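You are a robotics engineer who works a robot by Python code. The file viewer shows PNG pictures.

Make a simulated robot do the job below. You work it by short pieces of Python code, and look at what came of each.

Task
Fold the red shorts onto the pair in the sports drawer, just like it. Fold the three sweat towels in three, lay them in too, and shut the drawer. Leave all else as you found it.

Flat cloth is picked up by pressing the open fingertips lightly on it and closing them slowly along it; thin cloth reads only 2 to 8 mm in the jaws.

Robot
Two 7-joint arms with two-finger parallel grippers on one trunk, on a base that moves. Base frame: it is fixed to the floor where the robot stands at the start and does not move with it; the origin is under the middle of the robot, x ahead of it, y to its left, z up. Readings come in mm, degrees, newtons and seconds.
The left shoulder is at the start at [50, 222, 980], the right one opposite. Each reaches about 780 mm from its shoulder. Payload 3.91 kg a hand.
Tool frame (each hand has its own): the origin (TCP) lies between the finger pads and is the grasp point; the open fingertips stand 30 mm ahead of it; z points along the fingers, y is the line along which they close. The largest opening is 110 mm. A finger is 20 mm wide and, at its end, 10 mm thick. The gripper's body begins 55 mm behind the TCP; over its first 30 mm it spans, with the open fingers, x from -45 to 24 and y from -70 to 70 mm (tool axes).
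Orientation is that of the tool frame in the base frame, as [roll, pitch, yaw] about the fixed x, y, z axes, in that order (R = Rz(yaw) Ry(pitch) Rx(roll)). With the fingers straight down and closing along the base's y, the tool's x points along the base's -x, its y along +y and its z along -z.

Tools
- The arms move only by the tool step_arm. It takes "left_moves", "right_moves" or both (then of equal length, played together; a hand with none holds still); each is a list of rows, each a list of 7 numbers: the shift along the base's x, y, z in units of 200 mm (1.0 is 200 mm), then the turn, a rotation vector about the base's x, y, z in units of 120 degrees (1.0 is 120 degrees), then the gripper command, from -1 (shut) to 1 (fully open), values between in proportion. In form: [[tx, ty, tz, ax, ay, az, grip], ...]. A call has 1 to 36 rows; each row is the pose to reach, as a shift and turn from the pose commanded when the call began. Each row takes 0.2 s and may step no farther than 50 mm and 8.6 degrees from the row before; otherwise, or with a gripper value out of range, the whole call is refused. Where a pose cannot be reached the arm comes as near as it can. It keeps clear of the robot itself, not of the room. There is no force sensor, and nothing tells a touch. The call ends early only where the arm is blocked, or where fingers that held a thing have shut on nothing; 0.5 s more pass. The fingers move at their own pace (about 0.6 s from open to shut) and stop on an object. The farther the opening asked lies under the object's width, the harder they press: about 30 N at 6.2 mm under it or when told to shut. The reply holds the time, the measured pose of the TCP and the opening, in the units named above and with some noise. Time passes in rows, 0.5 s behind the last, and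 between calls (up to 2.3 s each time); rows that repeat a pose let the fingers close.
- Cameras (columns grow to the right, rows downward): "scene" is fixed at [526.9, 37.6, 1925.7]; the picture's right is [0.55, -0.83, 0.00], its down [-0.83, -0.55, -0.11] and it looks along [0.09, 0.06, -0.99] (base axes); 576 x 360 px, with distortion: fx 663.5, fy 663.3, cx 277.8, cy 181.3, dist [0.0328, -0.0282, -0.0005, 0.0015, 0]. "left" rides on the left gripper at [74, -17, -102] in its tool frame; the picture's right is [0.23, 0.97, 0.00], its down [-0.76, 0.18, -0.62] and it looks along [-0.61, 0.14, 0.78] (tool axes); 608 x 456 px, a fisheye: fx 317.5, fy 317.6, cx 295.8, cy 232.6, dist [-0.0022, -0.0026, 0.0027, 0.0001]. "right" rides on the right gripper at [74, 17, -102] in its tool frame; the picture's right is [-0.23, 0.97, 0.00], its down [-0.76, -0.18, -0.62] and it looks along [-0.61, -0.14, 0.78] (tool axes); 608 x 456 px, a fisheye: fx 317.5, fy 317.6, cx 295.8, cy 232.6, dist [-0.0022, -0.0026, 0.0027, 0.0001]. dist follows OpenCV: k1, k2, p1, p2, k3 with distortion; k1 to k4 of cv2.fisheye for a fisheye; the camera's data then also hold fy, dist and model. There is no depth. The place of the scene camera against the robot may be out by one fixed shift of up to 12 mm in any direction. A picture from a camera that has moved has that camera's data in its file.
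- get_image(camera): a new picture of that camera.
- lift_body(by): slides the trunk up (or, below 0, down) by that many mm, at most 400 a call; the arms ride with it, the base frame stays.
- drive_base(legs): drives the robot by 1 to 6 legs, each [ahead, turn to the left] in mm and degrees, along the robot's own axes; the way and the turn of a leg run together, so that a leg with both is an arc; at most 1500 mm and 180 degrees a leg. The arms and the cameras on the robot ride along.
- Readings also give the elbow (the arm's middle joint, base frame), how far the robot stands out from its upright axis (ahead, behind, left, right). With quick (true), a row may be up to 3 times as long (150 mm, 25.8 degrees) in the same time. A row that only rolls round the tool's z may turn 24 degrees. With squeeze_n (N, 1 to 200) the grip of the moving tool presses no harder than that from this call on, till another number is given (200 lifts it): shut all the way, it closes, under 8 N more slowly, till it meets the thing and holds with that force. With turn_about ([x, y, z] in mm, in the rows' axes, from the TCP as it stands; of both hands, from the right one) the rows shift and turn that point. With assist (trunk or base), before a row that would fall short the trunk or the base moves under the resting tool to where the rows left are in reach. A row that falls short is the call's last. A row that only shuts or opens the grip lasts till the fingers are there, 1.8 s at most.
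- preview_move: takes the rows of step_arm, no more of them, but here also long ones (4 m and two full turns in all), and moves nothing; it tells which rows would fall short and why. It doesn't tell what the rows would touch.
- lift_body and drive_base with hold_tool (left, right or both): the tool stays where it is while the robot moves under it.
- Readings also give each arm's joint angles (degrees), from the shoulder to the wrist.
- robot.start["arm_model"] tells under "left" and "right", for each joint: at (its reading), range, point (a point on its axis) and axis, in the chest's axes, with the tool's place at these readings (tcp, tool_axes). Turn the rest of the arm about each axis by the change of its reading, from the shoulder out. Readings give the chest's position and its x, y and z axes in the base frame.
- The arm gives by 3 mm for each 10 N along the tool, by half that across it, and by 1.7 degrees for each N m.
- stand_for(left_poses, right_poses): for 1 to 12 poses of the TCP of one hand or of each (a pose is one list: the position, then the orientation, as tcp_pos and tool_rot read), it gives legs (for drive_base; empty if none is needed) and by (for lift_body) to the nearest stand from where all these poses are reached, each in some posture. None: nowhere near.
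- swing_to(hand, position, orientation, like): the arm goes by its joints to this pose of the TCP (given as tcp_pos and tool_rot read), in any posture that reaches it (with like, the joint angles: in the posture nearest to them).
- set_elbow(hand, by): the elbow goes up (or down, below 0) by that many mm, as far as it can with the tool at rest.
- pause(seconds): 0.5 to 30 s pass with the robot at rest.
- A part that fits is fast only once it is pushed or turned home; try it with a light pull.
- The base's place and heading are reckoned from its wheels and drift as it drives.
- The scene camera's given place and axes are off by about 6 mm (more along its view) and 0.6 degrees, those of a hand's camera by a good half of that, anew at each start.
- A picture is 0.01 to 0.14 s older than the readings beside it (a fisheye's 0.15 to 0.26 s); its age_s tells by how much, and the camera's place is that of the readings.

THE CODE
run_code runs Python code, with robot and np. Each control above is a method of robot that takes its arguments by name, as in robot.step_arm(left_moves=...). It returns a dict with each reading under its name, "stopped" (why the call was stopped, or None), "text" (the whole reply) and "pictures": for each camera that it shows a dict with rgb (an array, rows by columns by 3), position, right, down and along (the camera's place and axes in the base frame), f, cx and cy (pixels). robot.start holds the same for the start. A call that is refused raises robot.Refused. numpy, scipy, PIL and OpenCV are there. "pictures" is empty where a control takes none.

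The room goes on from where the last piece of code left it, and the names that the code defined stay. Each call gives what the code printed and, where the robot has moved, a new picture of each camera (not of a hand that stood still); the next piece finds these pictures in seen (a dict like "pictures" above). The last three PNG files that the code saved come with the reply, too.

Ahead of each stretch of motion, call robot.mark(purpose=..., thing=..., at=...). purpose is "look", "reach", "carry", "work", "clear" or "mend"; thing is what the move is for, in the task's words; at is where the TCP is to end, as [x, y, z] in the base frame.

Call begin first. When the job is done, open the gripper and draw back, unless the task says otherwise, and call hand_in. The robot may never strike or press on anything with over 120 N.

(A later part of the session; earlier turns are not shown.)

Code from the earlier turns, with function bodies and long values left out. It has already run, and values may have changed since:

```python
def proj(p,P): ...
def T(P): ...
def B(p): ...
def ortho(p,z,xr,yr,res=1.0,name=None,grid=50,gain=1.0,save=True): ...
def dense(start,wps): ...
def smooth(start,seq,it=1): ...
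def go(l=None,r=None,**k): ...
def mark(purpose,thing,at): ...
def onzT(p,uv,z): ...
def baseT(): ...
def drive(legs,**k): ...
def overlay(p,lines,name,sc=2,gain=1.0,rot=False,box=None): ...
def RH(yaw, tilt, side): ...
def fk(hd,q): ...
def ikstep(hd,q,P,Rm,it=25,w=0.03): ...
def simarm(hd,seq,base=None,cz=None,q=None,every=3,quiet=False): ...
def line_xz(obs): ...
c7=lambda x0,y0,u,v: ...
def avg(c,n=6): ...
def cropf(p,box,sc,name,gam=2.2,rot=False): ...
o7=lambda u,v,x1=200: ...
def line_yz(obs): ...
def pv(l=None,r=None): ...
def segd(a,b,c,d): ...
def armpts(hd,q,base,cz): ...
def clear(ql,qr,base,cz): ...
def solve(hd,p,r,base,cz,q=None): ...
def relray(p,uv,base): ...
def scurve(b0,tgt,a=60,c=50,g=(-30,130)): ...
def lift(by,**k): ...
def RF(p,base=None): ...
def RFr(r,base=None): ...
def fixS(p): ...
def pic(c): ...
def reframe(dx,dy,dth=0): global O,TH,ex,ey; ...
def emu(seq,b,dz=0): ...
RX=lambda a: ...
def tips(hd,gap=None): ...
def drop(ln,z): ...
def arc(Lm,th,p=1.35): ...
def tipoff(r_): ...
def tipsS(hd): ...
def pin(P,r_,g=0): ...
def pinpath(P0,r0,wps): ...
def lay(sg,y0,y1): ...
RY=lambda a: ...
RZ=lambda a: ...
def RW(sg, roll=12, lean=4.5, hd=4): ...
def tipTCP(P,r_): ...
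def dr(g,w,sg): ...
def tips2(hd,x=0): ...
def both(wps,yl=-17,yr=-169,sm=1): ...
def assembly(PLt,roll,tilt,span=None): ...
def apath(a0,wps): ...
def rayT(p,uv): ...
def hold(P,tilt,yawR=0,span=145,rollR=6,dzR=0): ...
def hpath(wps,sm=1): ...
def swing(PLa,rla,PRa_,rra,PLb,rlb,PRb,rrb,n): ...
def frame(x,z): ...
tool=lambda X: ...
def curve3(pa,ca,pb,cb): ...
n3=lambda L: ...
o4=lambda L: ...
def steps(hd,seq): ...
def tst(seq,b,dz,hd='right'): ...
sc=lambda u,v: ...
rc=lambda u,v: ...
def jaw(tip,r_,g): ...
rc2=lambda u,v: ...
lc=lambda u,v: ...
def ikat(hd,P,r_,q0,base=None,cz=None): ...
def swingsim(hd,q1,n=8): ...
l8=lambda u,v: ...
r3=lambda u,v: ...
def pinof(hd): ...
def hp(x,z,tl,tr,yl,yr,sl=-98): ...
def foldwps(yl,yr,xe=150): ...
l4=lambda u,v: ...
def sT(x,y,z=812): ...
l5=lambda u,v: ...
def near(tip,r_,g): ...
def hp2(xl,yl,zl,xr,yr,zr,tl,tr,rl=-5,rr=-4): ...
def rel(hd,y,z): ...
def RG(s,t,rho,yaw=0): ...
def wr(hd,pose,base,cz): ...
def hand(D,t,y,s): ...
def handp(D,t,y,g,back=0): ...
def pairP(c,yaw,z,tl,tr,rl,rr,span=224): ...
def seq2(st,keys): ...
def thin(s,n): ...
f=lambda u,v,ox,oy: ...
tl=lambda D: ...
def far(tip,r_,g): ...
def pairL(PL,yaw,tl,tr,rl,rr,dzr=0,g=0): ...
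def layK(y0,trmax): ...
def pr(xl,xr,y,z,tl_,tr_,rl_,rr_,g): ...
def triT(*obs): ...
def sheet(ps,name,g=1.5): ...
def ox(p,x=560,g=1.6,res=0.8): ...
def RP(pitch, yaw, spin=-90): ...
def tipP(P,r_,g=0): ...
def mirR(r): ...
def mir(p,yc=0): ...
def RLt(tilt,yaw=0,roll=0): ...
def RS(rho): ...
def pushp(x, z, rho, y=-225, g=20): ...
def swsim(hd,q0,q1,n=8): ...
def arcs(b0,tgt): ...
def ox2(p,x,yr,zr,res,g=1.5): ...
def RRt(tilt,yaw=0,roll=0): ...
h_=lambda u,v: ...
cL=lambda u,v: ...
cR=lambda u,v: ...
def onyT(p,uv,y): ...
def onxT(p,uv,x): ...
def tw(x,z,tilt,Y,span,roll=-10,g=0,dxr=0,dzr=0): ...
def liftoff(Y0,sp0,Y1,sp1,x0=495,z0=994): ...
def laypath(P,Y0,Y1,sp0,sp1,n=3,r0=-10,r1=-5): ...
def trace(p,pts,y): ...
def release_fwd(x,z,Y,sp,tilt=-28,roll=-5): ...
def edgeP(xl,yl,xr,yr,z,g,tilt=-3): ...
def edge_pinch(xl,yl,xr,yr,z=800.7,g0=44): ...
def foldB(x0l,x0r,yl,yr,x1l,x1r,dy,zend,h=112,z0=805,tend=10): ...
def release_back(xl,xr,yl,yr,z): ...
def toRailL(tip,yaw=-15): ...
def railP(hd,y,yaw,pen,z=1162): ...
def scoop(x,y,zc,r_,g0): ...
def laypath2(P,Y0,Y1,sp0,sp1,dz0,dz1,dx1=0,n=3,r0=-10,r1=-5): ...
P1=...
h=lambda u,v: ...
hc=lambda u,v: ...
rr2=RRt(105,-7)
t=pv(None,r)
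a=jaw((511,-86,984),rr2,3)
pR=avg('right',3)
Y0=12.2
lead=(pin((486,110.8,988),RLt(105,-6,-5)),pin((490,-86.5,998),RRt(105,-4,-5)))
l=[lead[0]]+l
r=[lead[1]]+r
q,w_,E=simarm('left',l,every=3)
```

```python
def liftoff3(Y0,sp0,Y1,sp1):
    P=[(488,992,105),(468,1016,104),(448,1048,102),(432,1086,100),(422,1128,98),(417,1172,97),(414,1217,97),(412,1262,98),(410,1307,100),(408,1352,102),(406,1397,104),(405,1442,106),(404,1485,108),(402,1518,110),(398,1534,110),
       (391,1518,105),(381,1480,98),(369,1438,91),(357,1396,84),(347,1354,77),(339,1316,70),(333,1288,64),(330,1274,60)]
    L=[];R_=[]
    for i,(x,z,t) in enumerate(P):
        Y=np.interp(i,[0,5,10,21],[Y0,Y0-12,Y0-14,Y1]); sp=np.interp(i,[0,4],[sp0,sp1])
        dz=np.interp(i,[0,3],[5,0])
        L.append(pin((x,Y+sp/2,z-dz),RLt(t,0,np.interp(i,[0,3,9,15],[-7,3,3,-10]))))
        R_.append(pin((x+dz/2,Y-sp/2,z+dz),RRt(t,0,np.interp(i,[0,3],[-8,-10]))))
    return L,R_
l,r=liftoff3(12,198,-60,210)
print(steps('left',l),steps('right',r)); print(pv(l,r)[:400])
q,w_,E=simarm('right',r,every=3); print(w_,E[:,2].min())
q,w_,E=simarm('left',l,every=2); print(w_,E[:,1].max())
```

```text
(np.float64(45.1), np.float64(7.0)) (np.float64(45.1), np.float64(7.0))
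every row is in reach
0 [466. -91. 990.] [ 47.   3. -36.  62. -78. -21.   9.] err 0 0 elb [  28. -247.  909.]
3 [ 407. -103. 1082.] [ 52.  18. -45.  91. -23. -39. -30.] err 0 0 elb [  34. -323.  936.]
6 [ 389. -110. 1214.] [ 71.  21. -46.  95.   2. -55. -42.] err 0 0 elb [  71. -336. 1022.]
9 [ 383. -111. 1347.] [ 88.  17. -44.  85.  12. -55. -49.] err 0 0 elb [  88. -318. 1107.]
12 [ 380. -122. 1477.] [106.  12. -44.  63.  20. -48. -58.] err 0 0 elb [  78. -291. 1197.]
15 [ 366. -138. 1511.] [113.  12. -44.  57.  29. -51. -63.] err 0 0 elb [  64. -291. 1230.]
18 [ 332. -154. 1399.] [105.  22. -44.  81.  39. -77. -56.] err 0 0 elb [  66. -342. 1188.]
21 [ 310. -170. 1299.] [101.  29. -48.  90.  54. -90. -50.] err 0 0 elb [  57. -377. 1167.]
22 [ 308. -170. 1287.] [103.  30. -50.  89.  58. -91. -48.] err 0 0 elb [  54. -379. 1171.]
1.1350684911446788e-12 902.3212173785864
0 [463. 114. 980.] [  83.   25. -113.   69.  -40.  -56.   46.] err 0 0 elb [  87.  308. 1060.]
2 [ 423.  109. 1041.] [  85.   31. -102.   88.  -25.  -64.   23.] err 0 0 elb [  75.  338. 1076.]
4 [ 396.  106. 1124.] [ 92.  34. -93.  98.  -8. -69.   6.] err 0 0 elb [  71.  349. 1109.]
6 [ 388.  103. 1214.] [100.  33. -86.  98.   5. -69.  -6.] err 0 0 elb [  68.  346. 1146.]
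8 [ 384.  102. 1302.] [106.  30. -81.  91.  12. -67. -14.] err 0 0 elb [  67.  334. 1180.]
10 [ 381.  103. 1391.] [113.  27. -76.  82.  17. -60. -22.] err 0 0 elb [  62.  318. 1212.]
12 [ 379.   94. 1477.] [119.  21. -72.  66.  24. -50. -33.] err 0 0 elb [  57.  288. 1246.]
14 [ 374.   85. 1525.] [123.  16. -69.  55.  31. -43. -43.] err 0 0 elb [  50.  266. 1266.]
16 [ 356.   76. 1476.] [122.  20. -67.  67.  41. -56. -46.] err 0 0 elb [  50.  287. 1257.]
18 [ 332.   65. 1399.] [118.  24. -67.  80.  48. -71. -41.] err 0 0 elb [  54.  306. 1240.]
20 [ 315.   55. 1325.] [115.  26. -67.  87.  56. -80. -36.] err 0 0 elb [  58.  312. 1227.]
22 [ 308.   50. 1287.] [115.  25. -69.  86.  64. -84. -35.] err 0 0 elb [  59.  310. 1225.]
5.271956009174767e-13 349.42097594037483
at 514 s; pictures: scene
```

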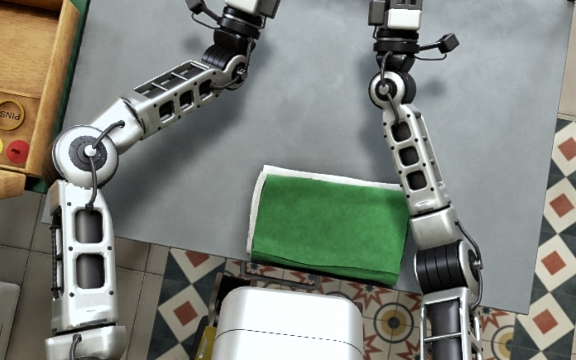

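```python
mark('carry','orange sweat towel',l[-1][0]); o=go(l,r)
robot.pause(seconds=0.6) if False else None
pS=avg('scene',3); pL=avg('left',3); pR=avg('right',3)
cropf(pL,(0,0,608,456),2,'l.png',1.4); cropf(pR,(0,0,608,456),2,'r.png',1.6)
```

```text
t 519.0 stopped None
  left T [ 307.    49.8 1287.8] cmd [ 307.8   49.5 1286.8] gap 2.9 q [135.0, 27.8, -97.8, 86.6, 81.7, -67.0, -29.3] elb [   6.  319. 1292.]
  right T [ 307.9 -169.8 1286.8] cmd [ 307.8 -169.5 1286.8] gap 4.3 q [94.2, 21.2, -34.9, 88.9, 45.4, -99.6, -55.4] elb [  76. -345. 1138.]
  base T [-245.  -16.] -1.2 chest z 1101.0 out [590.0, 290.0, 410.0, 390.0]
at 523 s; pictures: scene, right, left, l.png, r.png
```

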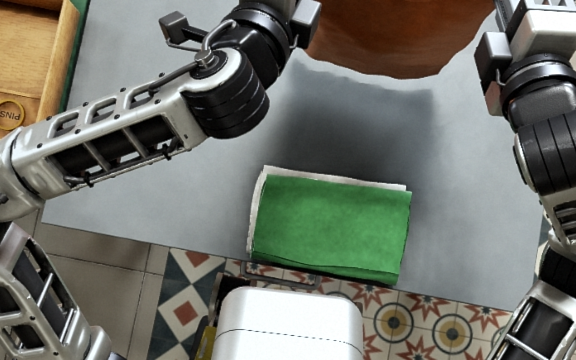

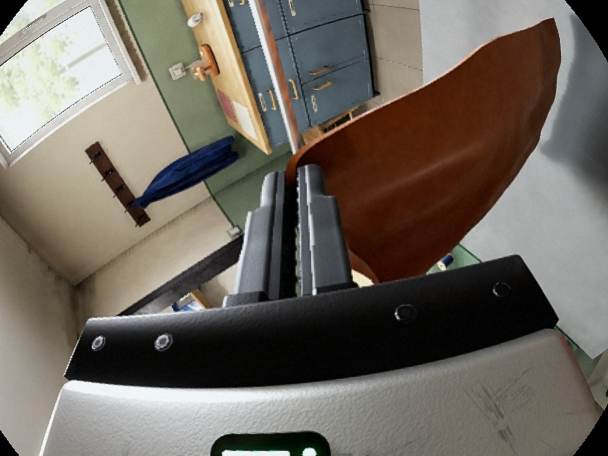

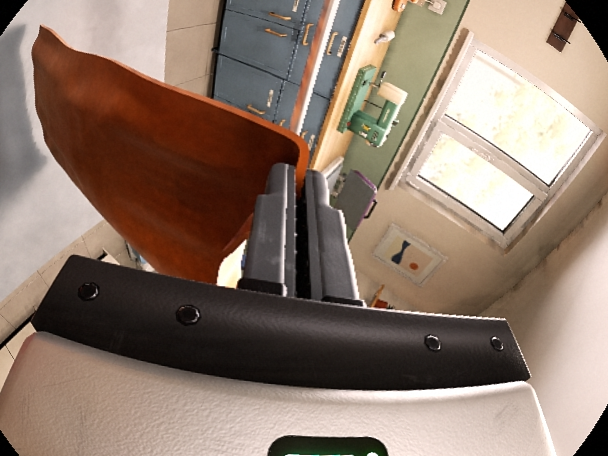

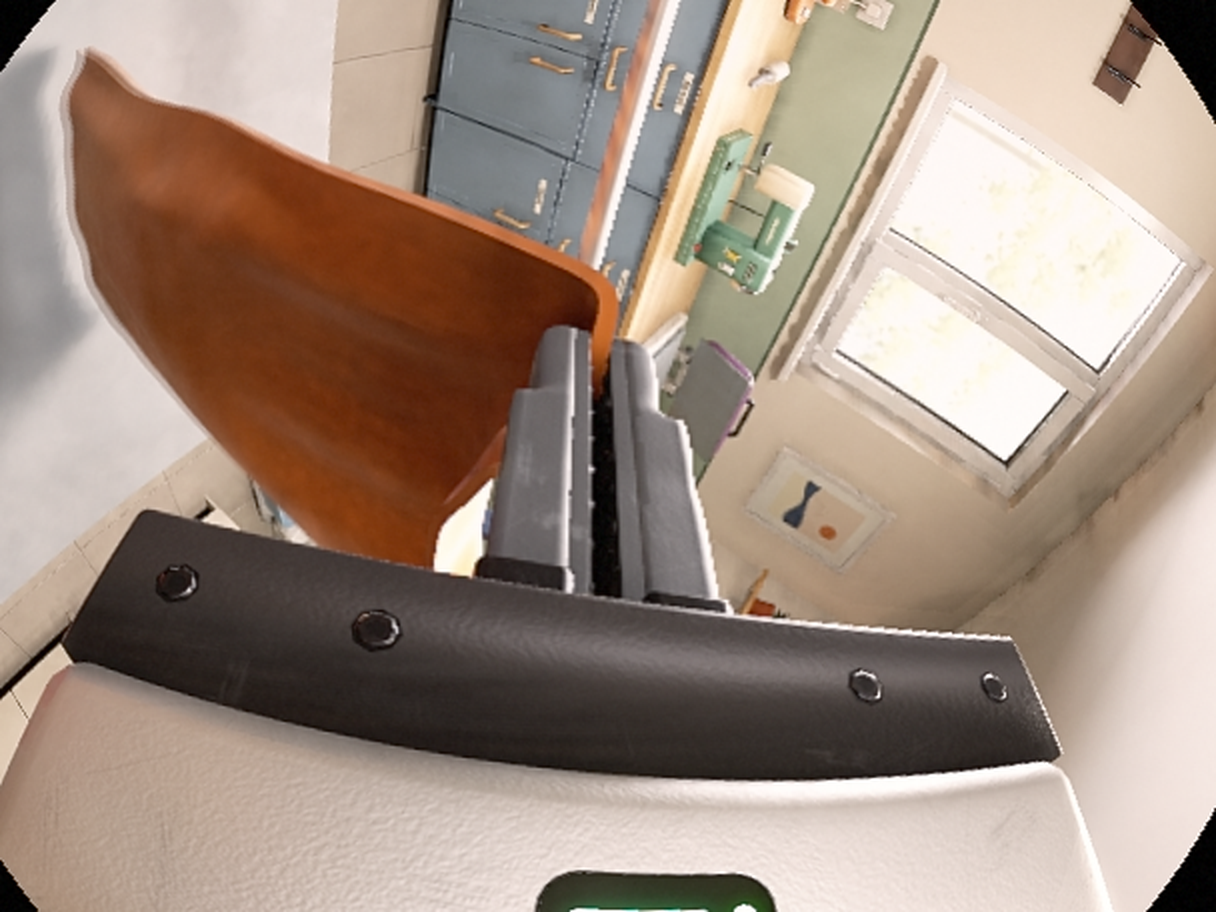

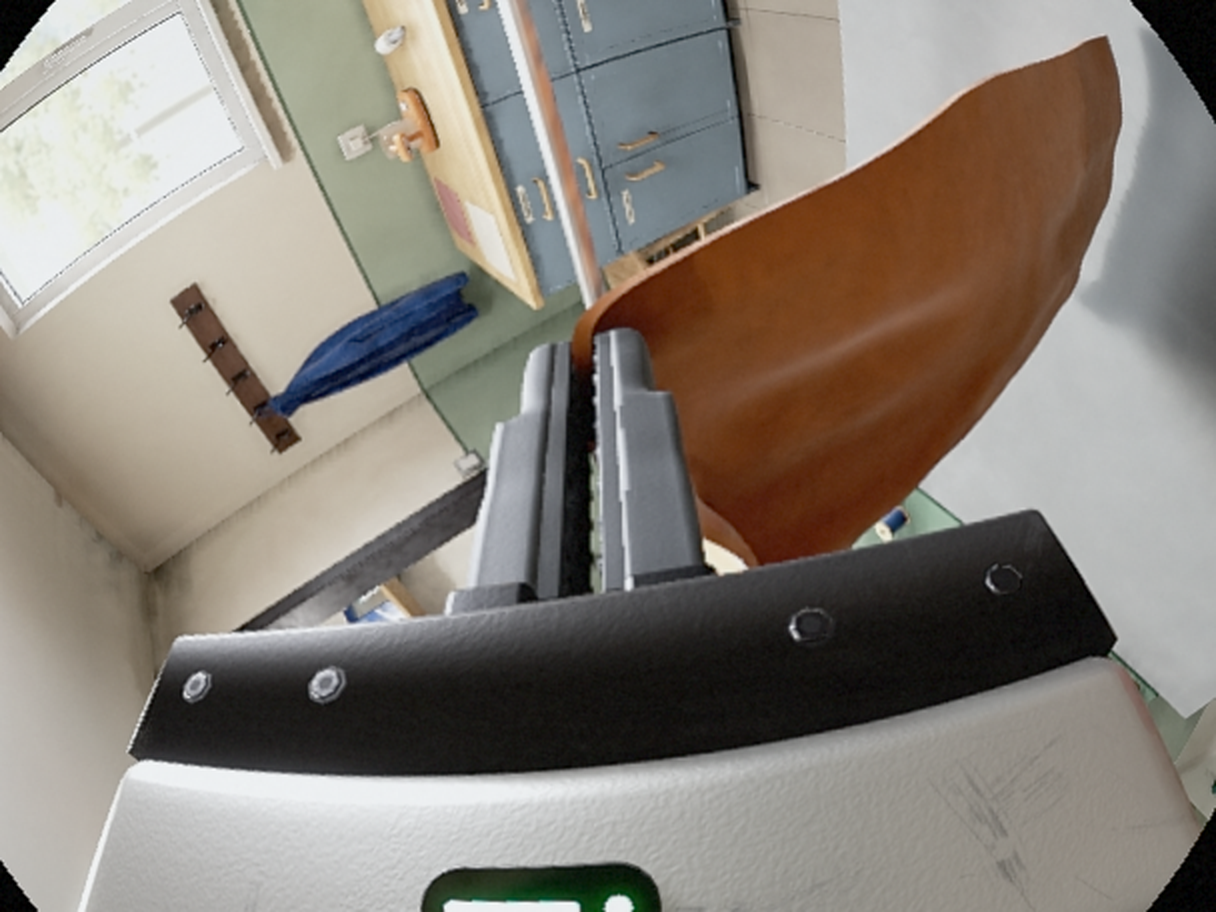

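```python
pS=avg('scene',3); pL=avg('left',2); pR=avg('right',2)
cropf(pL,(0,0,160,200),5,'l.png',1.4); cropf(pR,(448,0,608,200),5,'r.png',1.6)
ortho(pS,845,(200,420),(-260,140),0.5,'s.png',gain=1.3)
l,r=laypath2(P1,-60,-62,210,213,0,0)
print(pv(l,r)[:400]); q,w_,E=simarm('right',r,every=3)
```

```text
every row is in reach
0 [ 308. -170. 1287.] [ 96.  24. -38.  89.  48. -98. -54.] err 0 0 elb [  73. -352. 1145.]
3 [ 303. -172. 1275.] [102.  28. -48.  88.  57. -97. -49.] err 0 0 elb [  60. -370. 1169.]
6 [ 242. -171. 1239.] [ 109.   35.  -59.   97.   75. -102.  -36.] err 0 0 elb [  34. -401. 1192.]
9 [ 175. -171. 1182.] [ 116.   42.  -71.  107.   96. -102.  -25.] err 0 0 elb [   4. -427. 1211.]
12 [  95. -171. 1089.] [115.  49. -81. 122. 112. -97. -15.] err 0 0 elb [ -15. -454. 1195.]
15 [  46. -171. 1027.] [111.  52. -86. 130. 116. -92. -10.] err 0 0 elb [ -18. -464. 1175.]
at 523 s; pictures: scene, l.png, r.png, s.png
```

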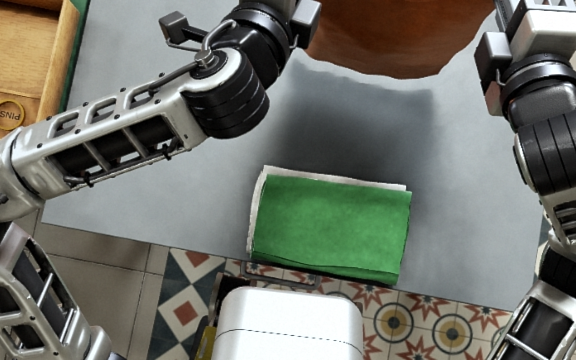

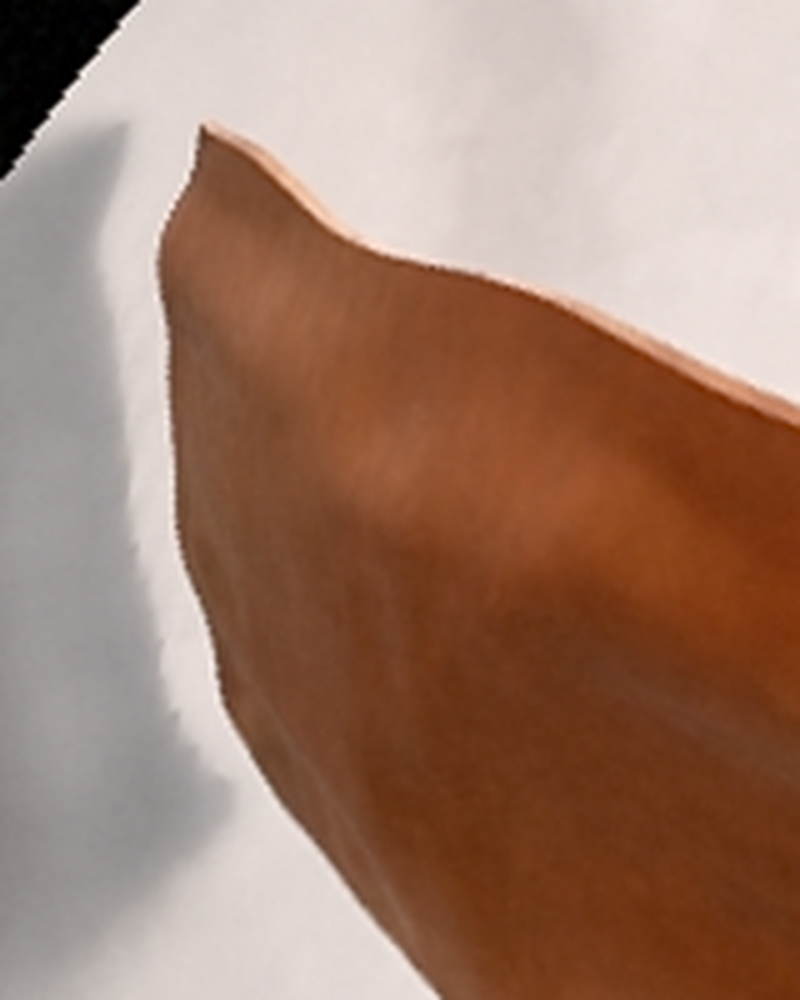

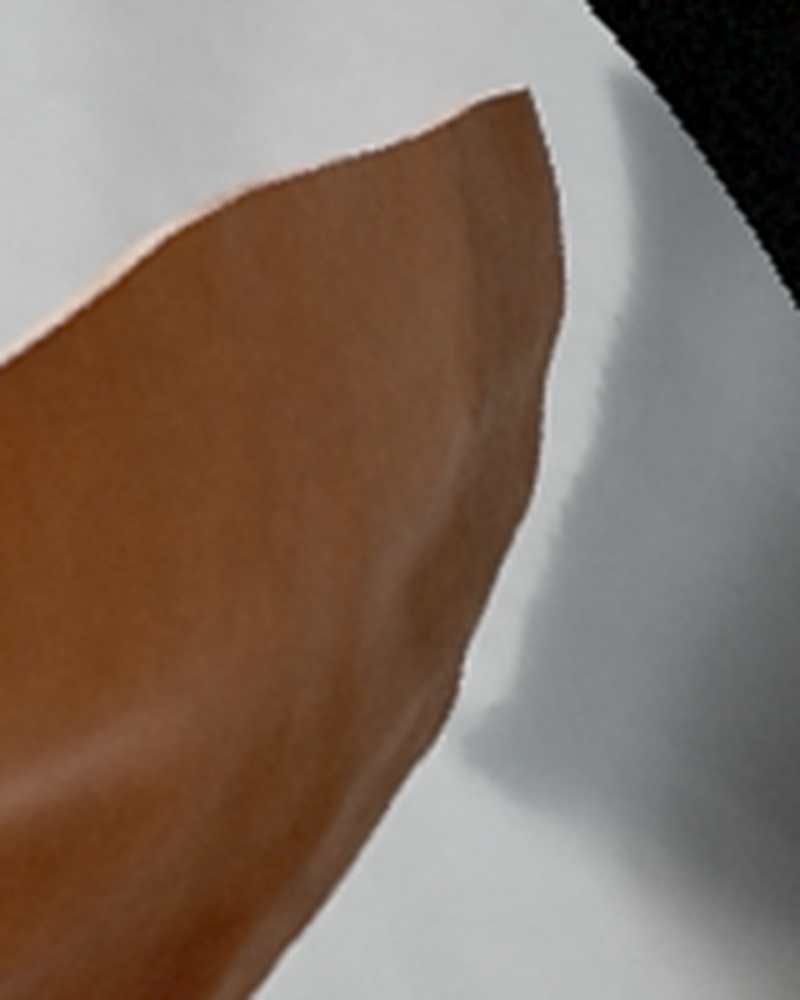

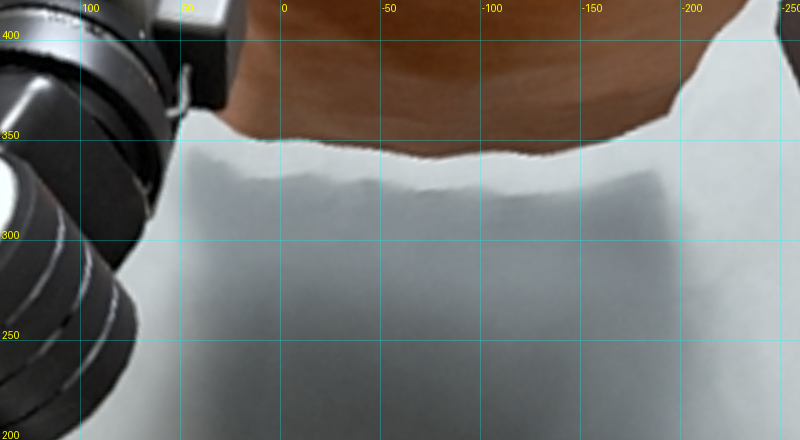

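```python
print(triT((pL,(40.6,24.6)),(pR,(538.6,141.6))),triT((pL,(44,140.6)),(pR,(553.2,17.6))))
pS2=pic('scene'); pL2=pic('left'); pR2=pic('right')
print(np.abs(pL2['rgb'].astype(float)-pL['rgb'])[:200,:160].mean(),np.abs(pR2['rgb'].astype(float)-pR['rgb'])[:200,448:].mean())
cropf(pL2,(0,0,160,200),5,'l.png',1.4); cropf(pR2,(448,0,608,200),5,'r.png',1.6)
print(T(pS['position']))
```

```text
(array([374.,  45., 794.]), [7.7, 7.7]) (array([ 372., -172.,  766.]), [13.5, 13.5])
3.3522291666666666 1.2674791666666667
[  23.63887333   12.31882127 1925.7       ]
at 523 s; pictures: l.png, r.png
```

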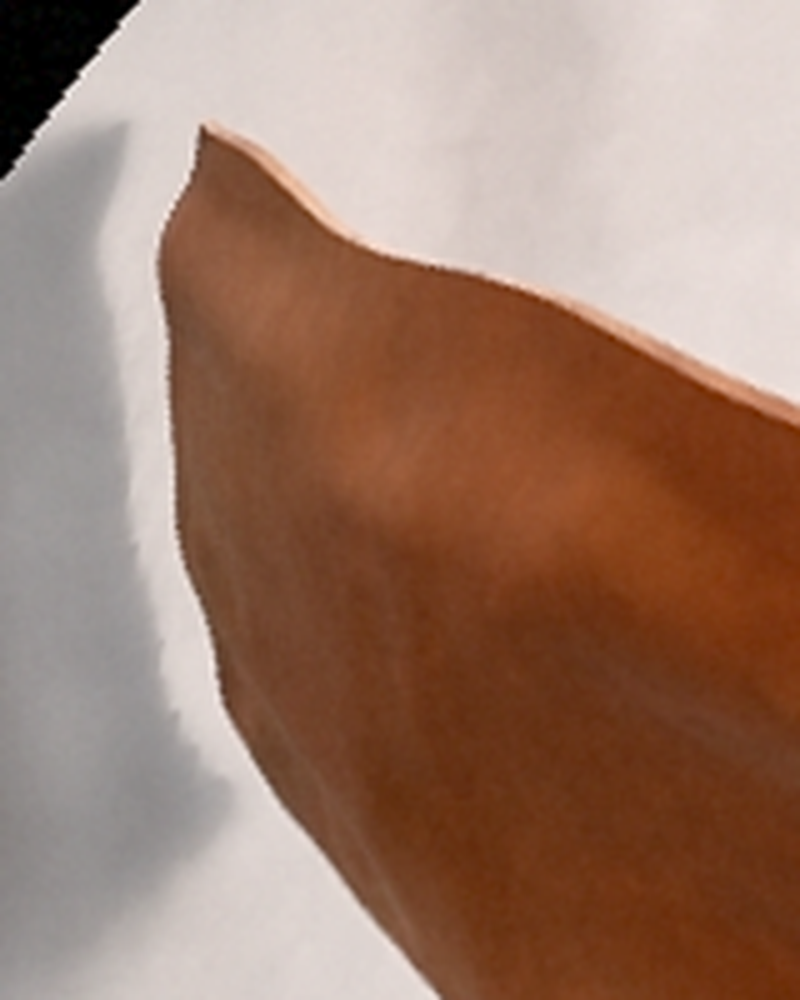

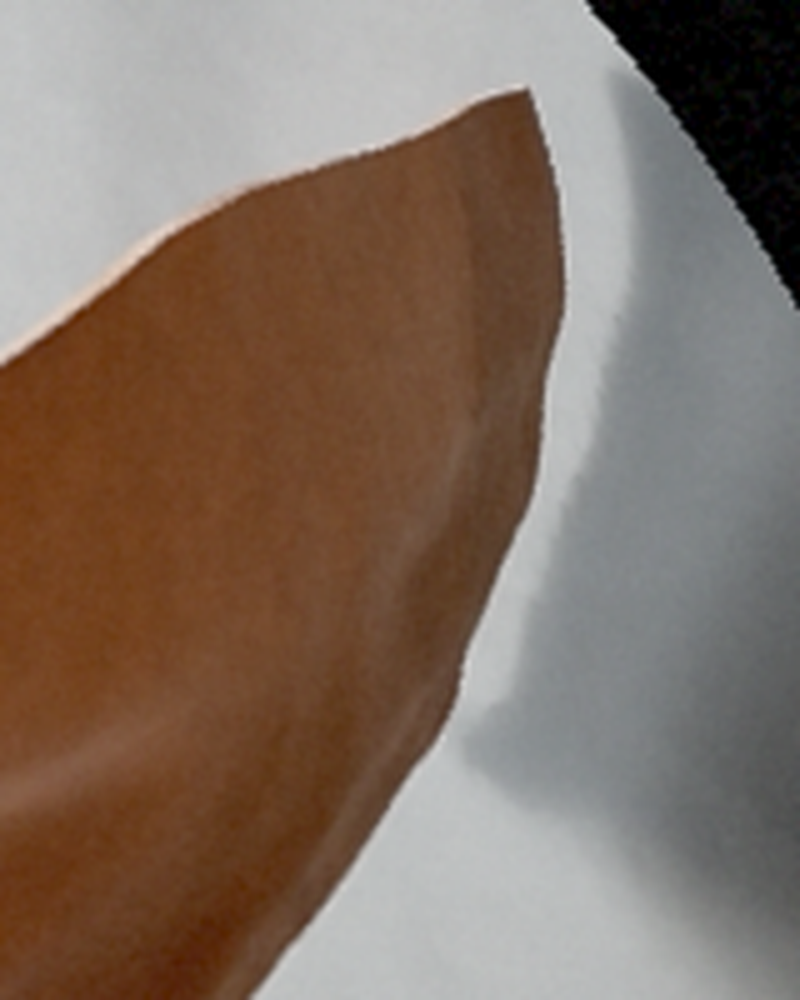

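```python
uvR=proj(pS,B(np.array([[362,-193,845.]])))[0]; print(uvR)
print(triT((pS,uvR),(pR,(553.2,17.6))))
for z in(830,840,850): print(z,onzT(pL,(40.6,24.6),z).round(0),onzT(pR,(553.2,17.6),z).round(0),onzT(pS,uvR,z).round(0))
cropf(pS,(270,0,470,110),5,'s.png',1.4)
# shadow of corners
print(onzT(pL,(25,24),800).round(0),onzT(pL,(46,158),800).round(0),onzT(pR,(570,14),800).round(0),onzT(pR,(540,151),800).round(0))
```

```text
[436.8103878  74.039867 ]
(array([ 356., -189.,  868.]), [0.6, 0.6])
830 [[371.  51. 830.]] [[ 367. -183.  830.]] [[ 367. -196.  830.]]
840 [[368.  53. 840.]] [[ 364. -184.  840.]] [[ 364. -194.  840.]]
850 [[365.  55. 850.]] [[ 361. -186.  850.]] [[ 360. -192.  850.]]
[[355.  55. 800.]] [[ 344. -184.  800.]] [[ 350. -192.  800.]] [[357.  56. 800.]]
at 523 s; pictures: s.png
```

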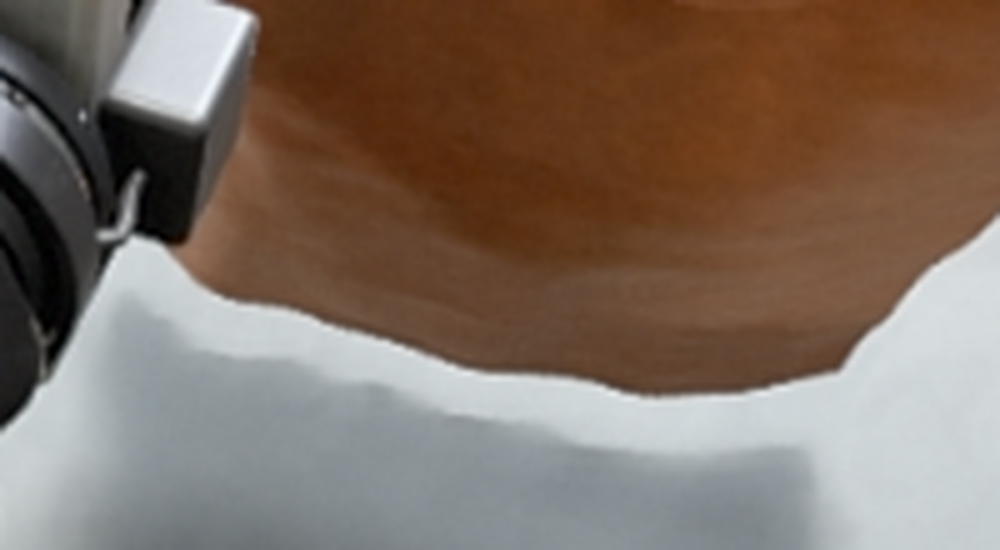

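```python
P1o=[(x,z+np.interp(i,[8,13],[0,14]),t) for i,(x,z,t) in enumerate(P1)]
l,r=laypath2(P1o,-60,-60,210,213,0,0)
print(steps('left',l),steps('right',r)); t=pv(l,r); print(t[:300])
if 'every row' in t:
    mark('work','orange sweat towel',l[-1][0]); o=go(l,r)
pS=avg('scene',3); pL=avg('left',3); pR=avg('right',3)
ortho(pS,803,(-40,400),(-260,140),0.5,'s.png',gain=1.3)
```

```text
(np.float64(39.6), np.float64(6.0)) (np.float64(39.6), np.float64(6.0))
every row is in reach
t 526.3 stopped None
  left T [  44.9   49.6 1042.2] cmd [  45.9   48.8 1040.9] gap 2.9 q [125.1, 35.2, -97.3, 124.8, 123.1, -80.3, -2.3] elb [  22.  353. 1245.]
  right T [  45.4 -169.4 1040.9] cmd [  45.9 -168.8 1040.9] gap 4.0 q [105.2, 49.4, -76.9, 128.7, 116.5, -97.8, -7.7] elb [  -6. -460. 1160.]
  base T [-245.  -16.] -1.2 chest z 1101.0 out [360.0, 290.0, 440.0, 500.0]
at 527 s; pictures: scene, right, left, s.png
```

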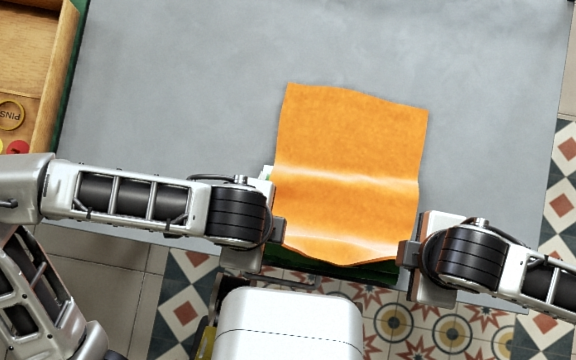

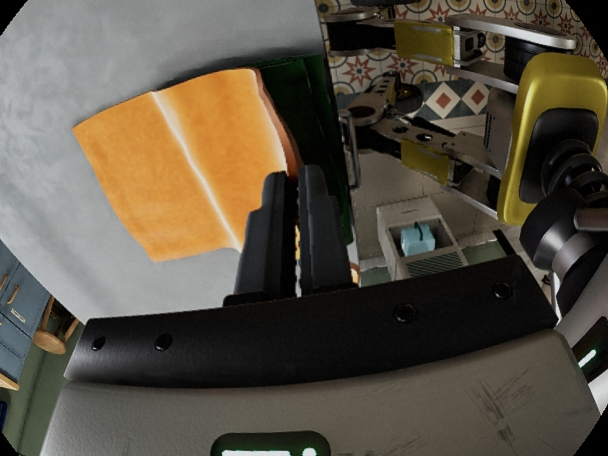

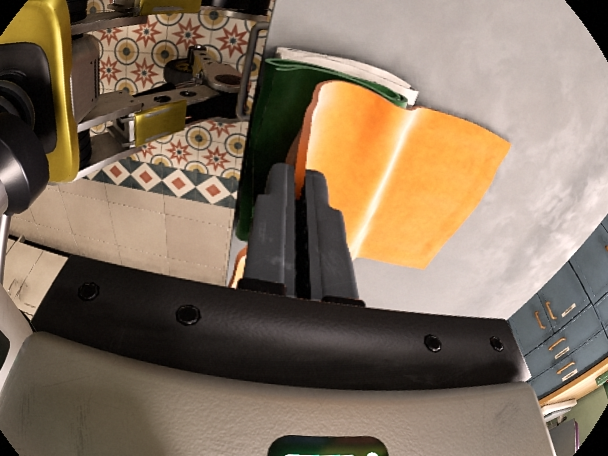

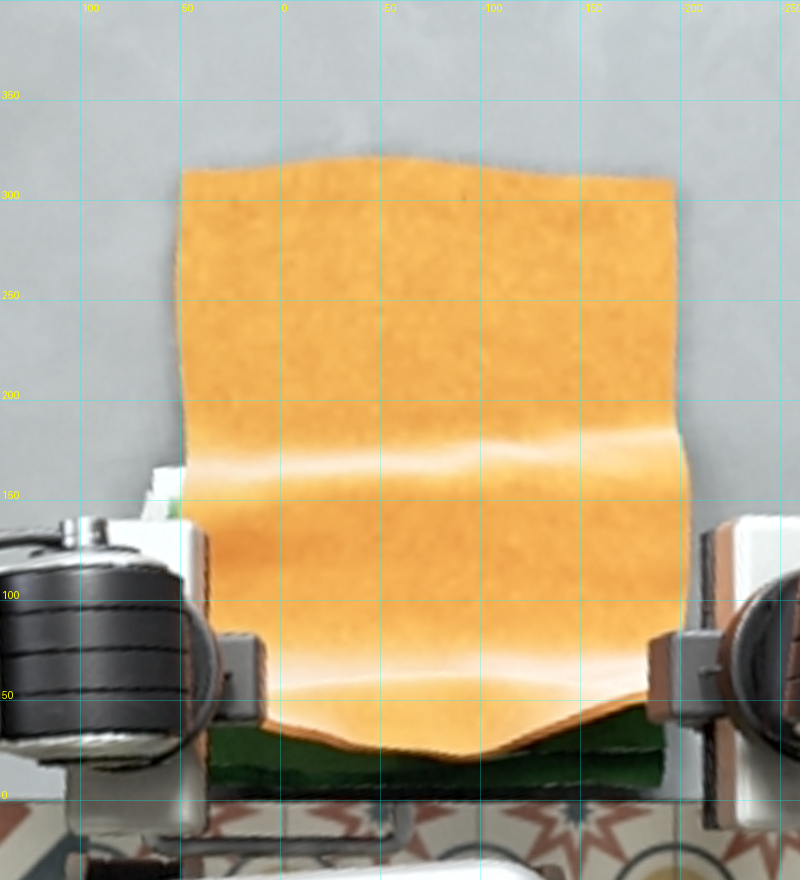

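```python
Pd=[(20,1027,-4,-58),(-4,1042,-6,-55),(-17,1050,-7,-53),(-23,1053,-8,-52)]
K=[tw(x,z,t,Y,213,-5) for x,z,t,Y in Pd]; l=[k[0] for k in K]; r=[k[1] for k in K]
print(steps('left',l),steps('right',r)); t=pv(l,r); print(t[:400])
q,w_,E=simarm('left',l,every=1)
if 'every row' in t and E[:,1].max()<385:
    mark('work','orange sweat towel',l[-1][0]); o=go(l,r)
    pS=avg('scene',3); pL=avg('left',3); pR=avg('right',3)
    ortho(pS,803,(-40,400),(-260,140),0.5,'s.png',gain=1.3)
```

```text
(np.float64(27.7), np.float64(2.0)) (np.float64(27.7), np.float64(2.0))
every row is in reach
0 [  22.   51. 1053.] [124.  35. -93. 126. 127. -82.   1.] err 0 0 elb [  24.  356. 1244.]
1 [-1.000e+00  5.400e+01  1.068e+03] [124.  36. -88. 128. 131. -85.   4.] err 0 0 elb [  22.  359. 1244.]
2 [ -14.   56. 1076.] [123.  36. -85. 129. 133. -86.   6.] err 0 0 elb [  22.  360. 1241.]
3 [ -19.   57. 1079.] [122.  36. -82. 129. 134. -87.   7.] err 0 0 elb [  25.  360. 1237.]
t 528.1 stopped None
  left T [ -20.1   58.2 1079.5] cmd [ -19.4   56.8 1078.6] gap 2.9 q [130.3, 37.4, -90.8, 129.3, 137.6, -83.1, 1.9] elb [   2.  363. 1263.]
  right T [ -18.8 -161.1 1079.1] cmd [ -19.4 -160.8 1078.6] gap 4.0 q [112.2, 48.1, -72.4, 132.4, 132.9, -98.4, 1.7] elb [ -11. -455. 1188.]
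  base T [-245.  -16.] -1.2 chest z 1102.0 out [320.0, 290.0, 440.0, 500.0]
at 529 s; pictures: scene, right, left, s.png
```

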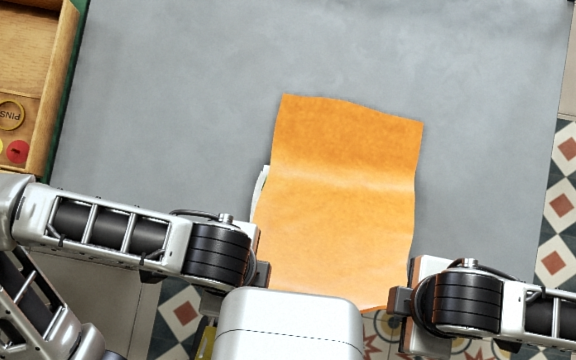

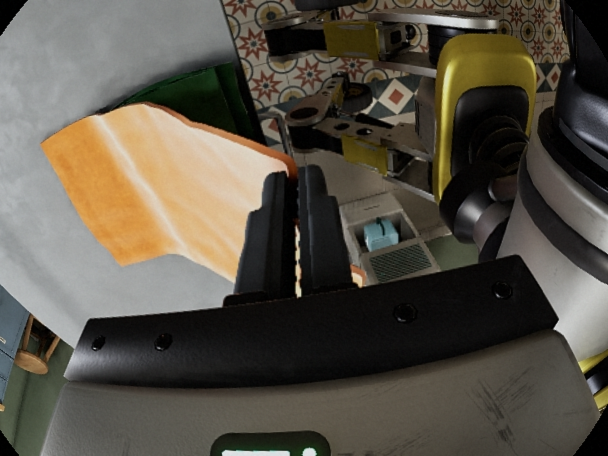

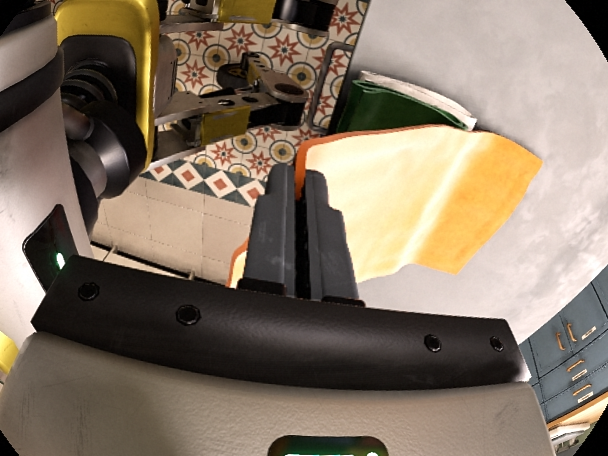

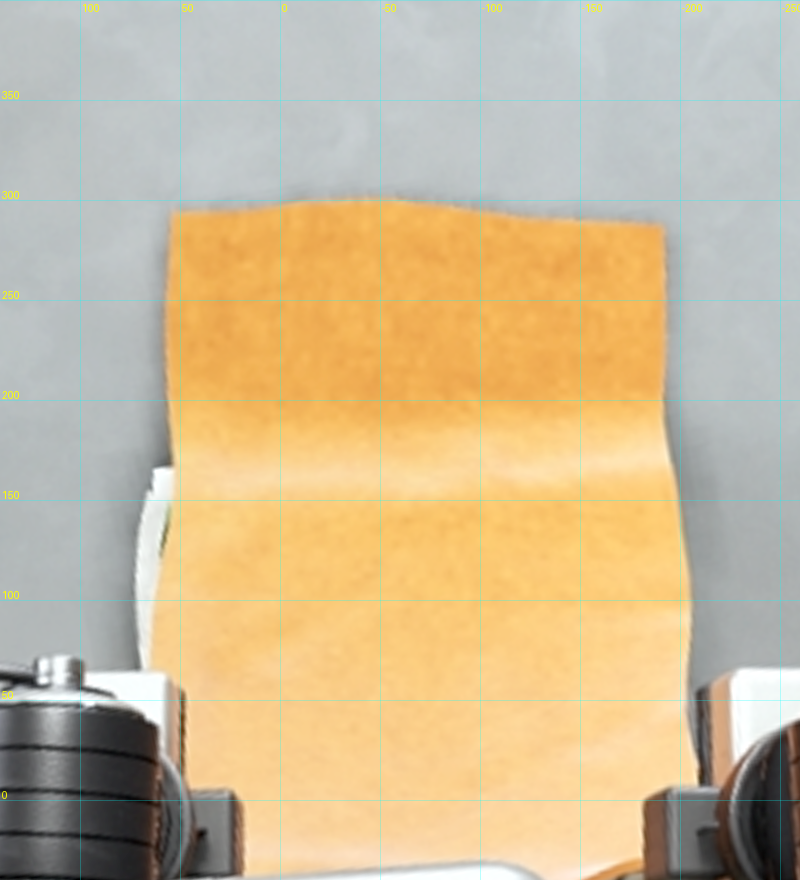

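```python
Pf=[(-15,1039,-8),(-1,1019,-8),(11,997,-9),(16,973,-11),(36,947,-15),(66,919,-19),(95,890,-23),(118,869,-26),(130,859,-28)]
K=[tw(x,z,t,np.interp(i,[-1,3],[-52,-59]),213,-5) for i,(x,z,t) in enumerate(Pf)]; l=[k[0] for k in K]; r=[k[1] for k in K]
print(steps('left',l),steps('right',r)); t=pv(l,r); print(t[:400])
if 'every row' in t:
    mark('work','orange sweat towel',l[-1][0]); o=go(l,r)
    pS=avg('scene',3); pL=avg('left',3); pR=avg('right',3)
    ortho(pS,850,(-40,400),(-260,140),0.5,'s.png',gain=1.1)
```

```text
(np.float64(42.7), np.float64(4.0)) (np.float64(42.7), np.float64(4.0))
every row is in reach
t 531.9 stopped None
  left T [141.2  50.5 882.5] cmd [142.2  49.8 881.9] gap 2.9 q [96.3, 25.3, -108.6, 89.1, 123.4, -83.6, -30.9] elb [  87.  306. 1126.]
  right T [ 143.1 -168.2  882.7] cmd [ 142.2 -167.8  881.9] gap 4.0 q [84.1, 35.8, -91.3, 90.9, 110.7, -97.5, -34.0] elb [  48. -406. 1075.]
  base T [-245.  -16.] -1.2 chest z 1101.8 out [540.0, 290.0, 400.0, 440.0]
at 532 s; pictures: scene, right, left, s.png
```

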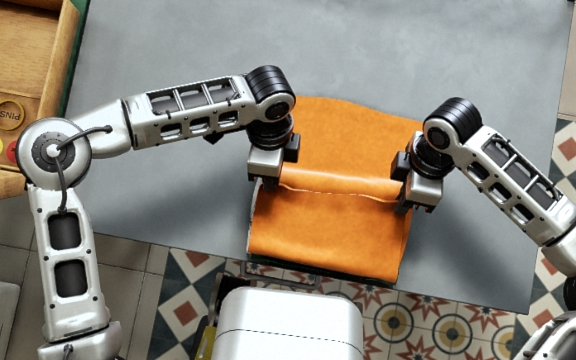

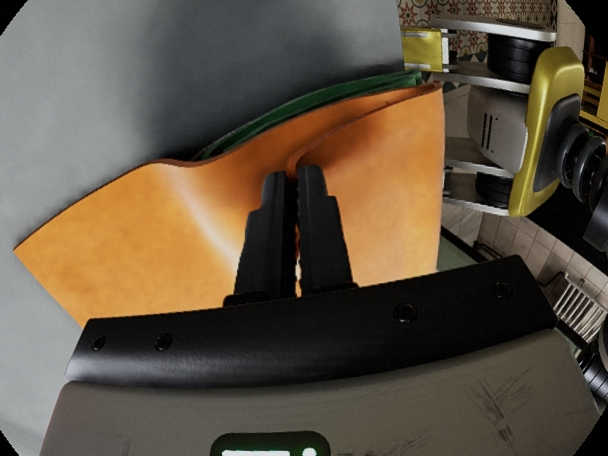

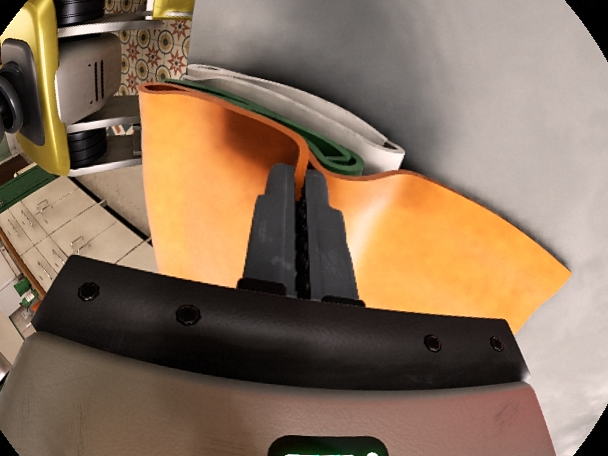

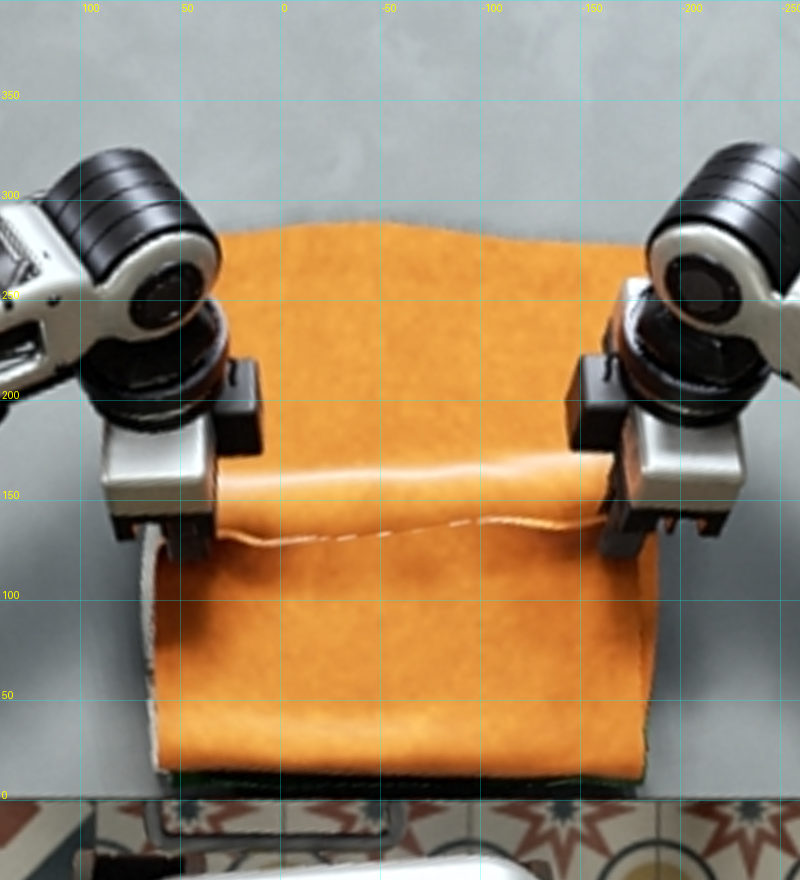

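```python
K=release_fwd(131,858,-61,213)
l=[k[0] for k in K]; r=[k[1] for k in K]
a1,b1=edgeP(208,42,206,-169,884,36,-14)
a2,b2=edgeP(256,38,250,-173,858,44,-5)
a3,b3=edgeP(268,37,262,-174,826,44)
l2=smooth(l[-1],dense(l[-1],[(*a1,2),(*a2,2),(*a3,1)]),1); r2=smooth(r[-1],dense(r[-1],[(*b1,2),(*b2,2),(*b3,1)]),1)
print(steps('left',l+l2),steps('right',r+r2)); t=pv(l+l2,r+r2); print(t[:400])
if 'every row' in t:
    mark('clear','orange sweat towel',l[-1][0]); o=go(l,r)
    mark('reach','orange sweat towel',a3[0]); o=go(l2,r2)
pS=avg('scene'); pL=avg('left',3); pR=avg('right',3)
ortho(pS,850,(-40,360),(-260,140),0.5,'s.png',gain=1.1)
overlay(pL,tips2('left')+[[(268,37,801)],[(294,55,803)]],'l.png',2,1.0)
overlay(pR,tips2('right')+[[(262,-174,801)],[(287,-192,803)]],'r.png',2,1.2)
```

```text
(np.float64(34.2), np.float64(6.5)) (np.float64(33.1), np.float64(6.5))
every row is in reach
t 533.3 stopped None
  left T [165.8  48.2 894.8] cmd [166.4  47.8 893.3] gap 27.7 q [97.9, 23.2, -108.6, 83.9, 124.1, -85.3, -33.5] elb [  90.  296. 1134.]
  right T [ 166.9 -169.8  894.5] cmd [ 166.4 -169.8  893.3] gap 27.7 q [85.5, 33.8, -90.3, 86.0, 109.9, -99.3, -36.6] elb [  54. -397. 1081.]
  base T [-245.  -16.] -1.2 chest z 1101.1 out [560.0, 290.0, 390.0, 430.0]
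t 534.9 stopped None
  left T [290.7  37.6 856. ] cmd [291.5  37.  854.8] gap 43.6 q [95.7, 10.9, -113.2, 62.3, 107.9, -75.6, -41.6] elb [ 104.  234. 1123.]
  right T [ 286.4 -174.7  855.3] cmd [ 285.5 -174.   854.8] gap 44.3 q [85.8, 24.9, -94.0, 69.1, 90.6, -85.5, -47.1] elb [  74. -355. 1079.]
  base T [-245.  -16.] -1.2 chest z 1101.1 out [600.0, 290.0, 330.0, 390.0]
at 535 s; pictures: scene, right, left, s.png, l.png, r.png
```

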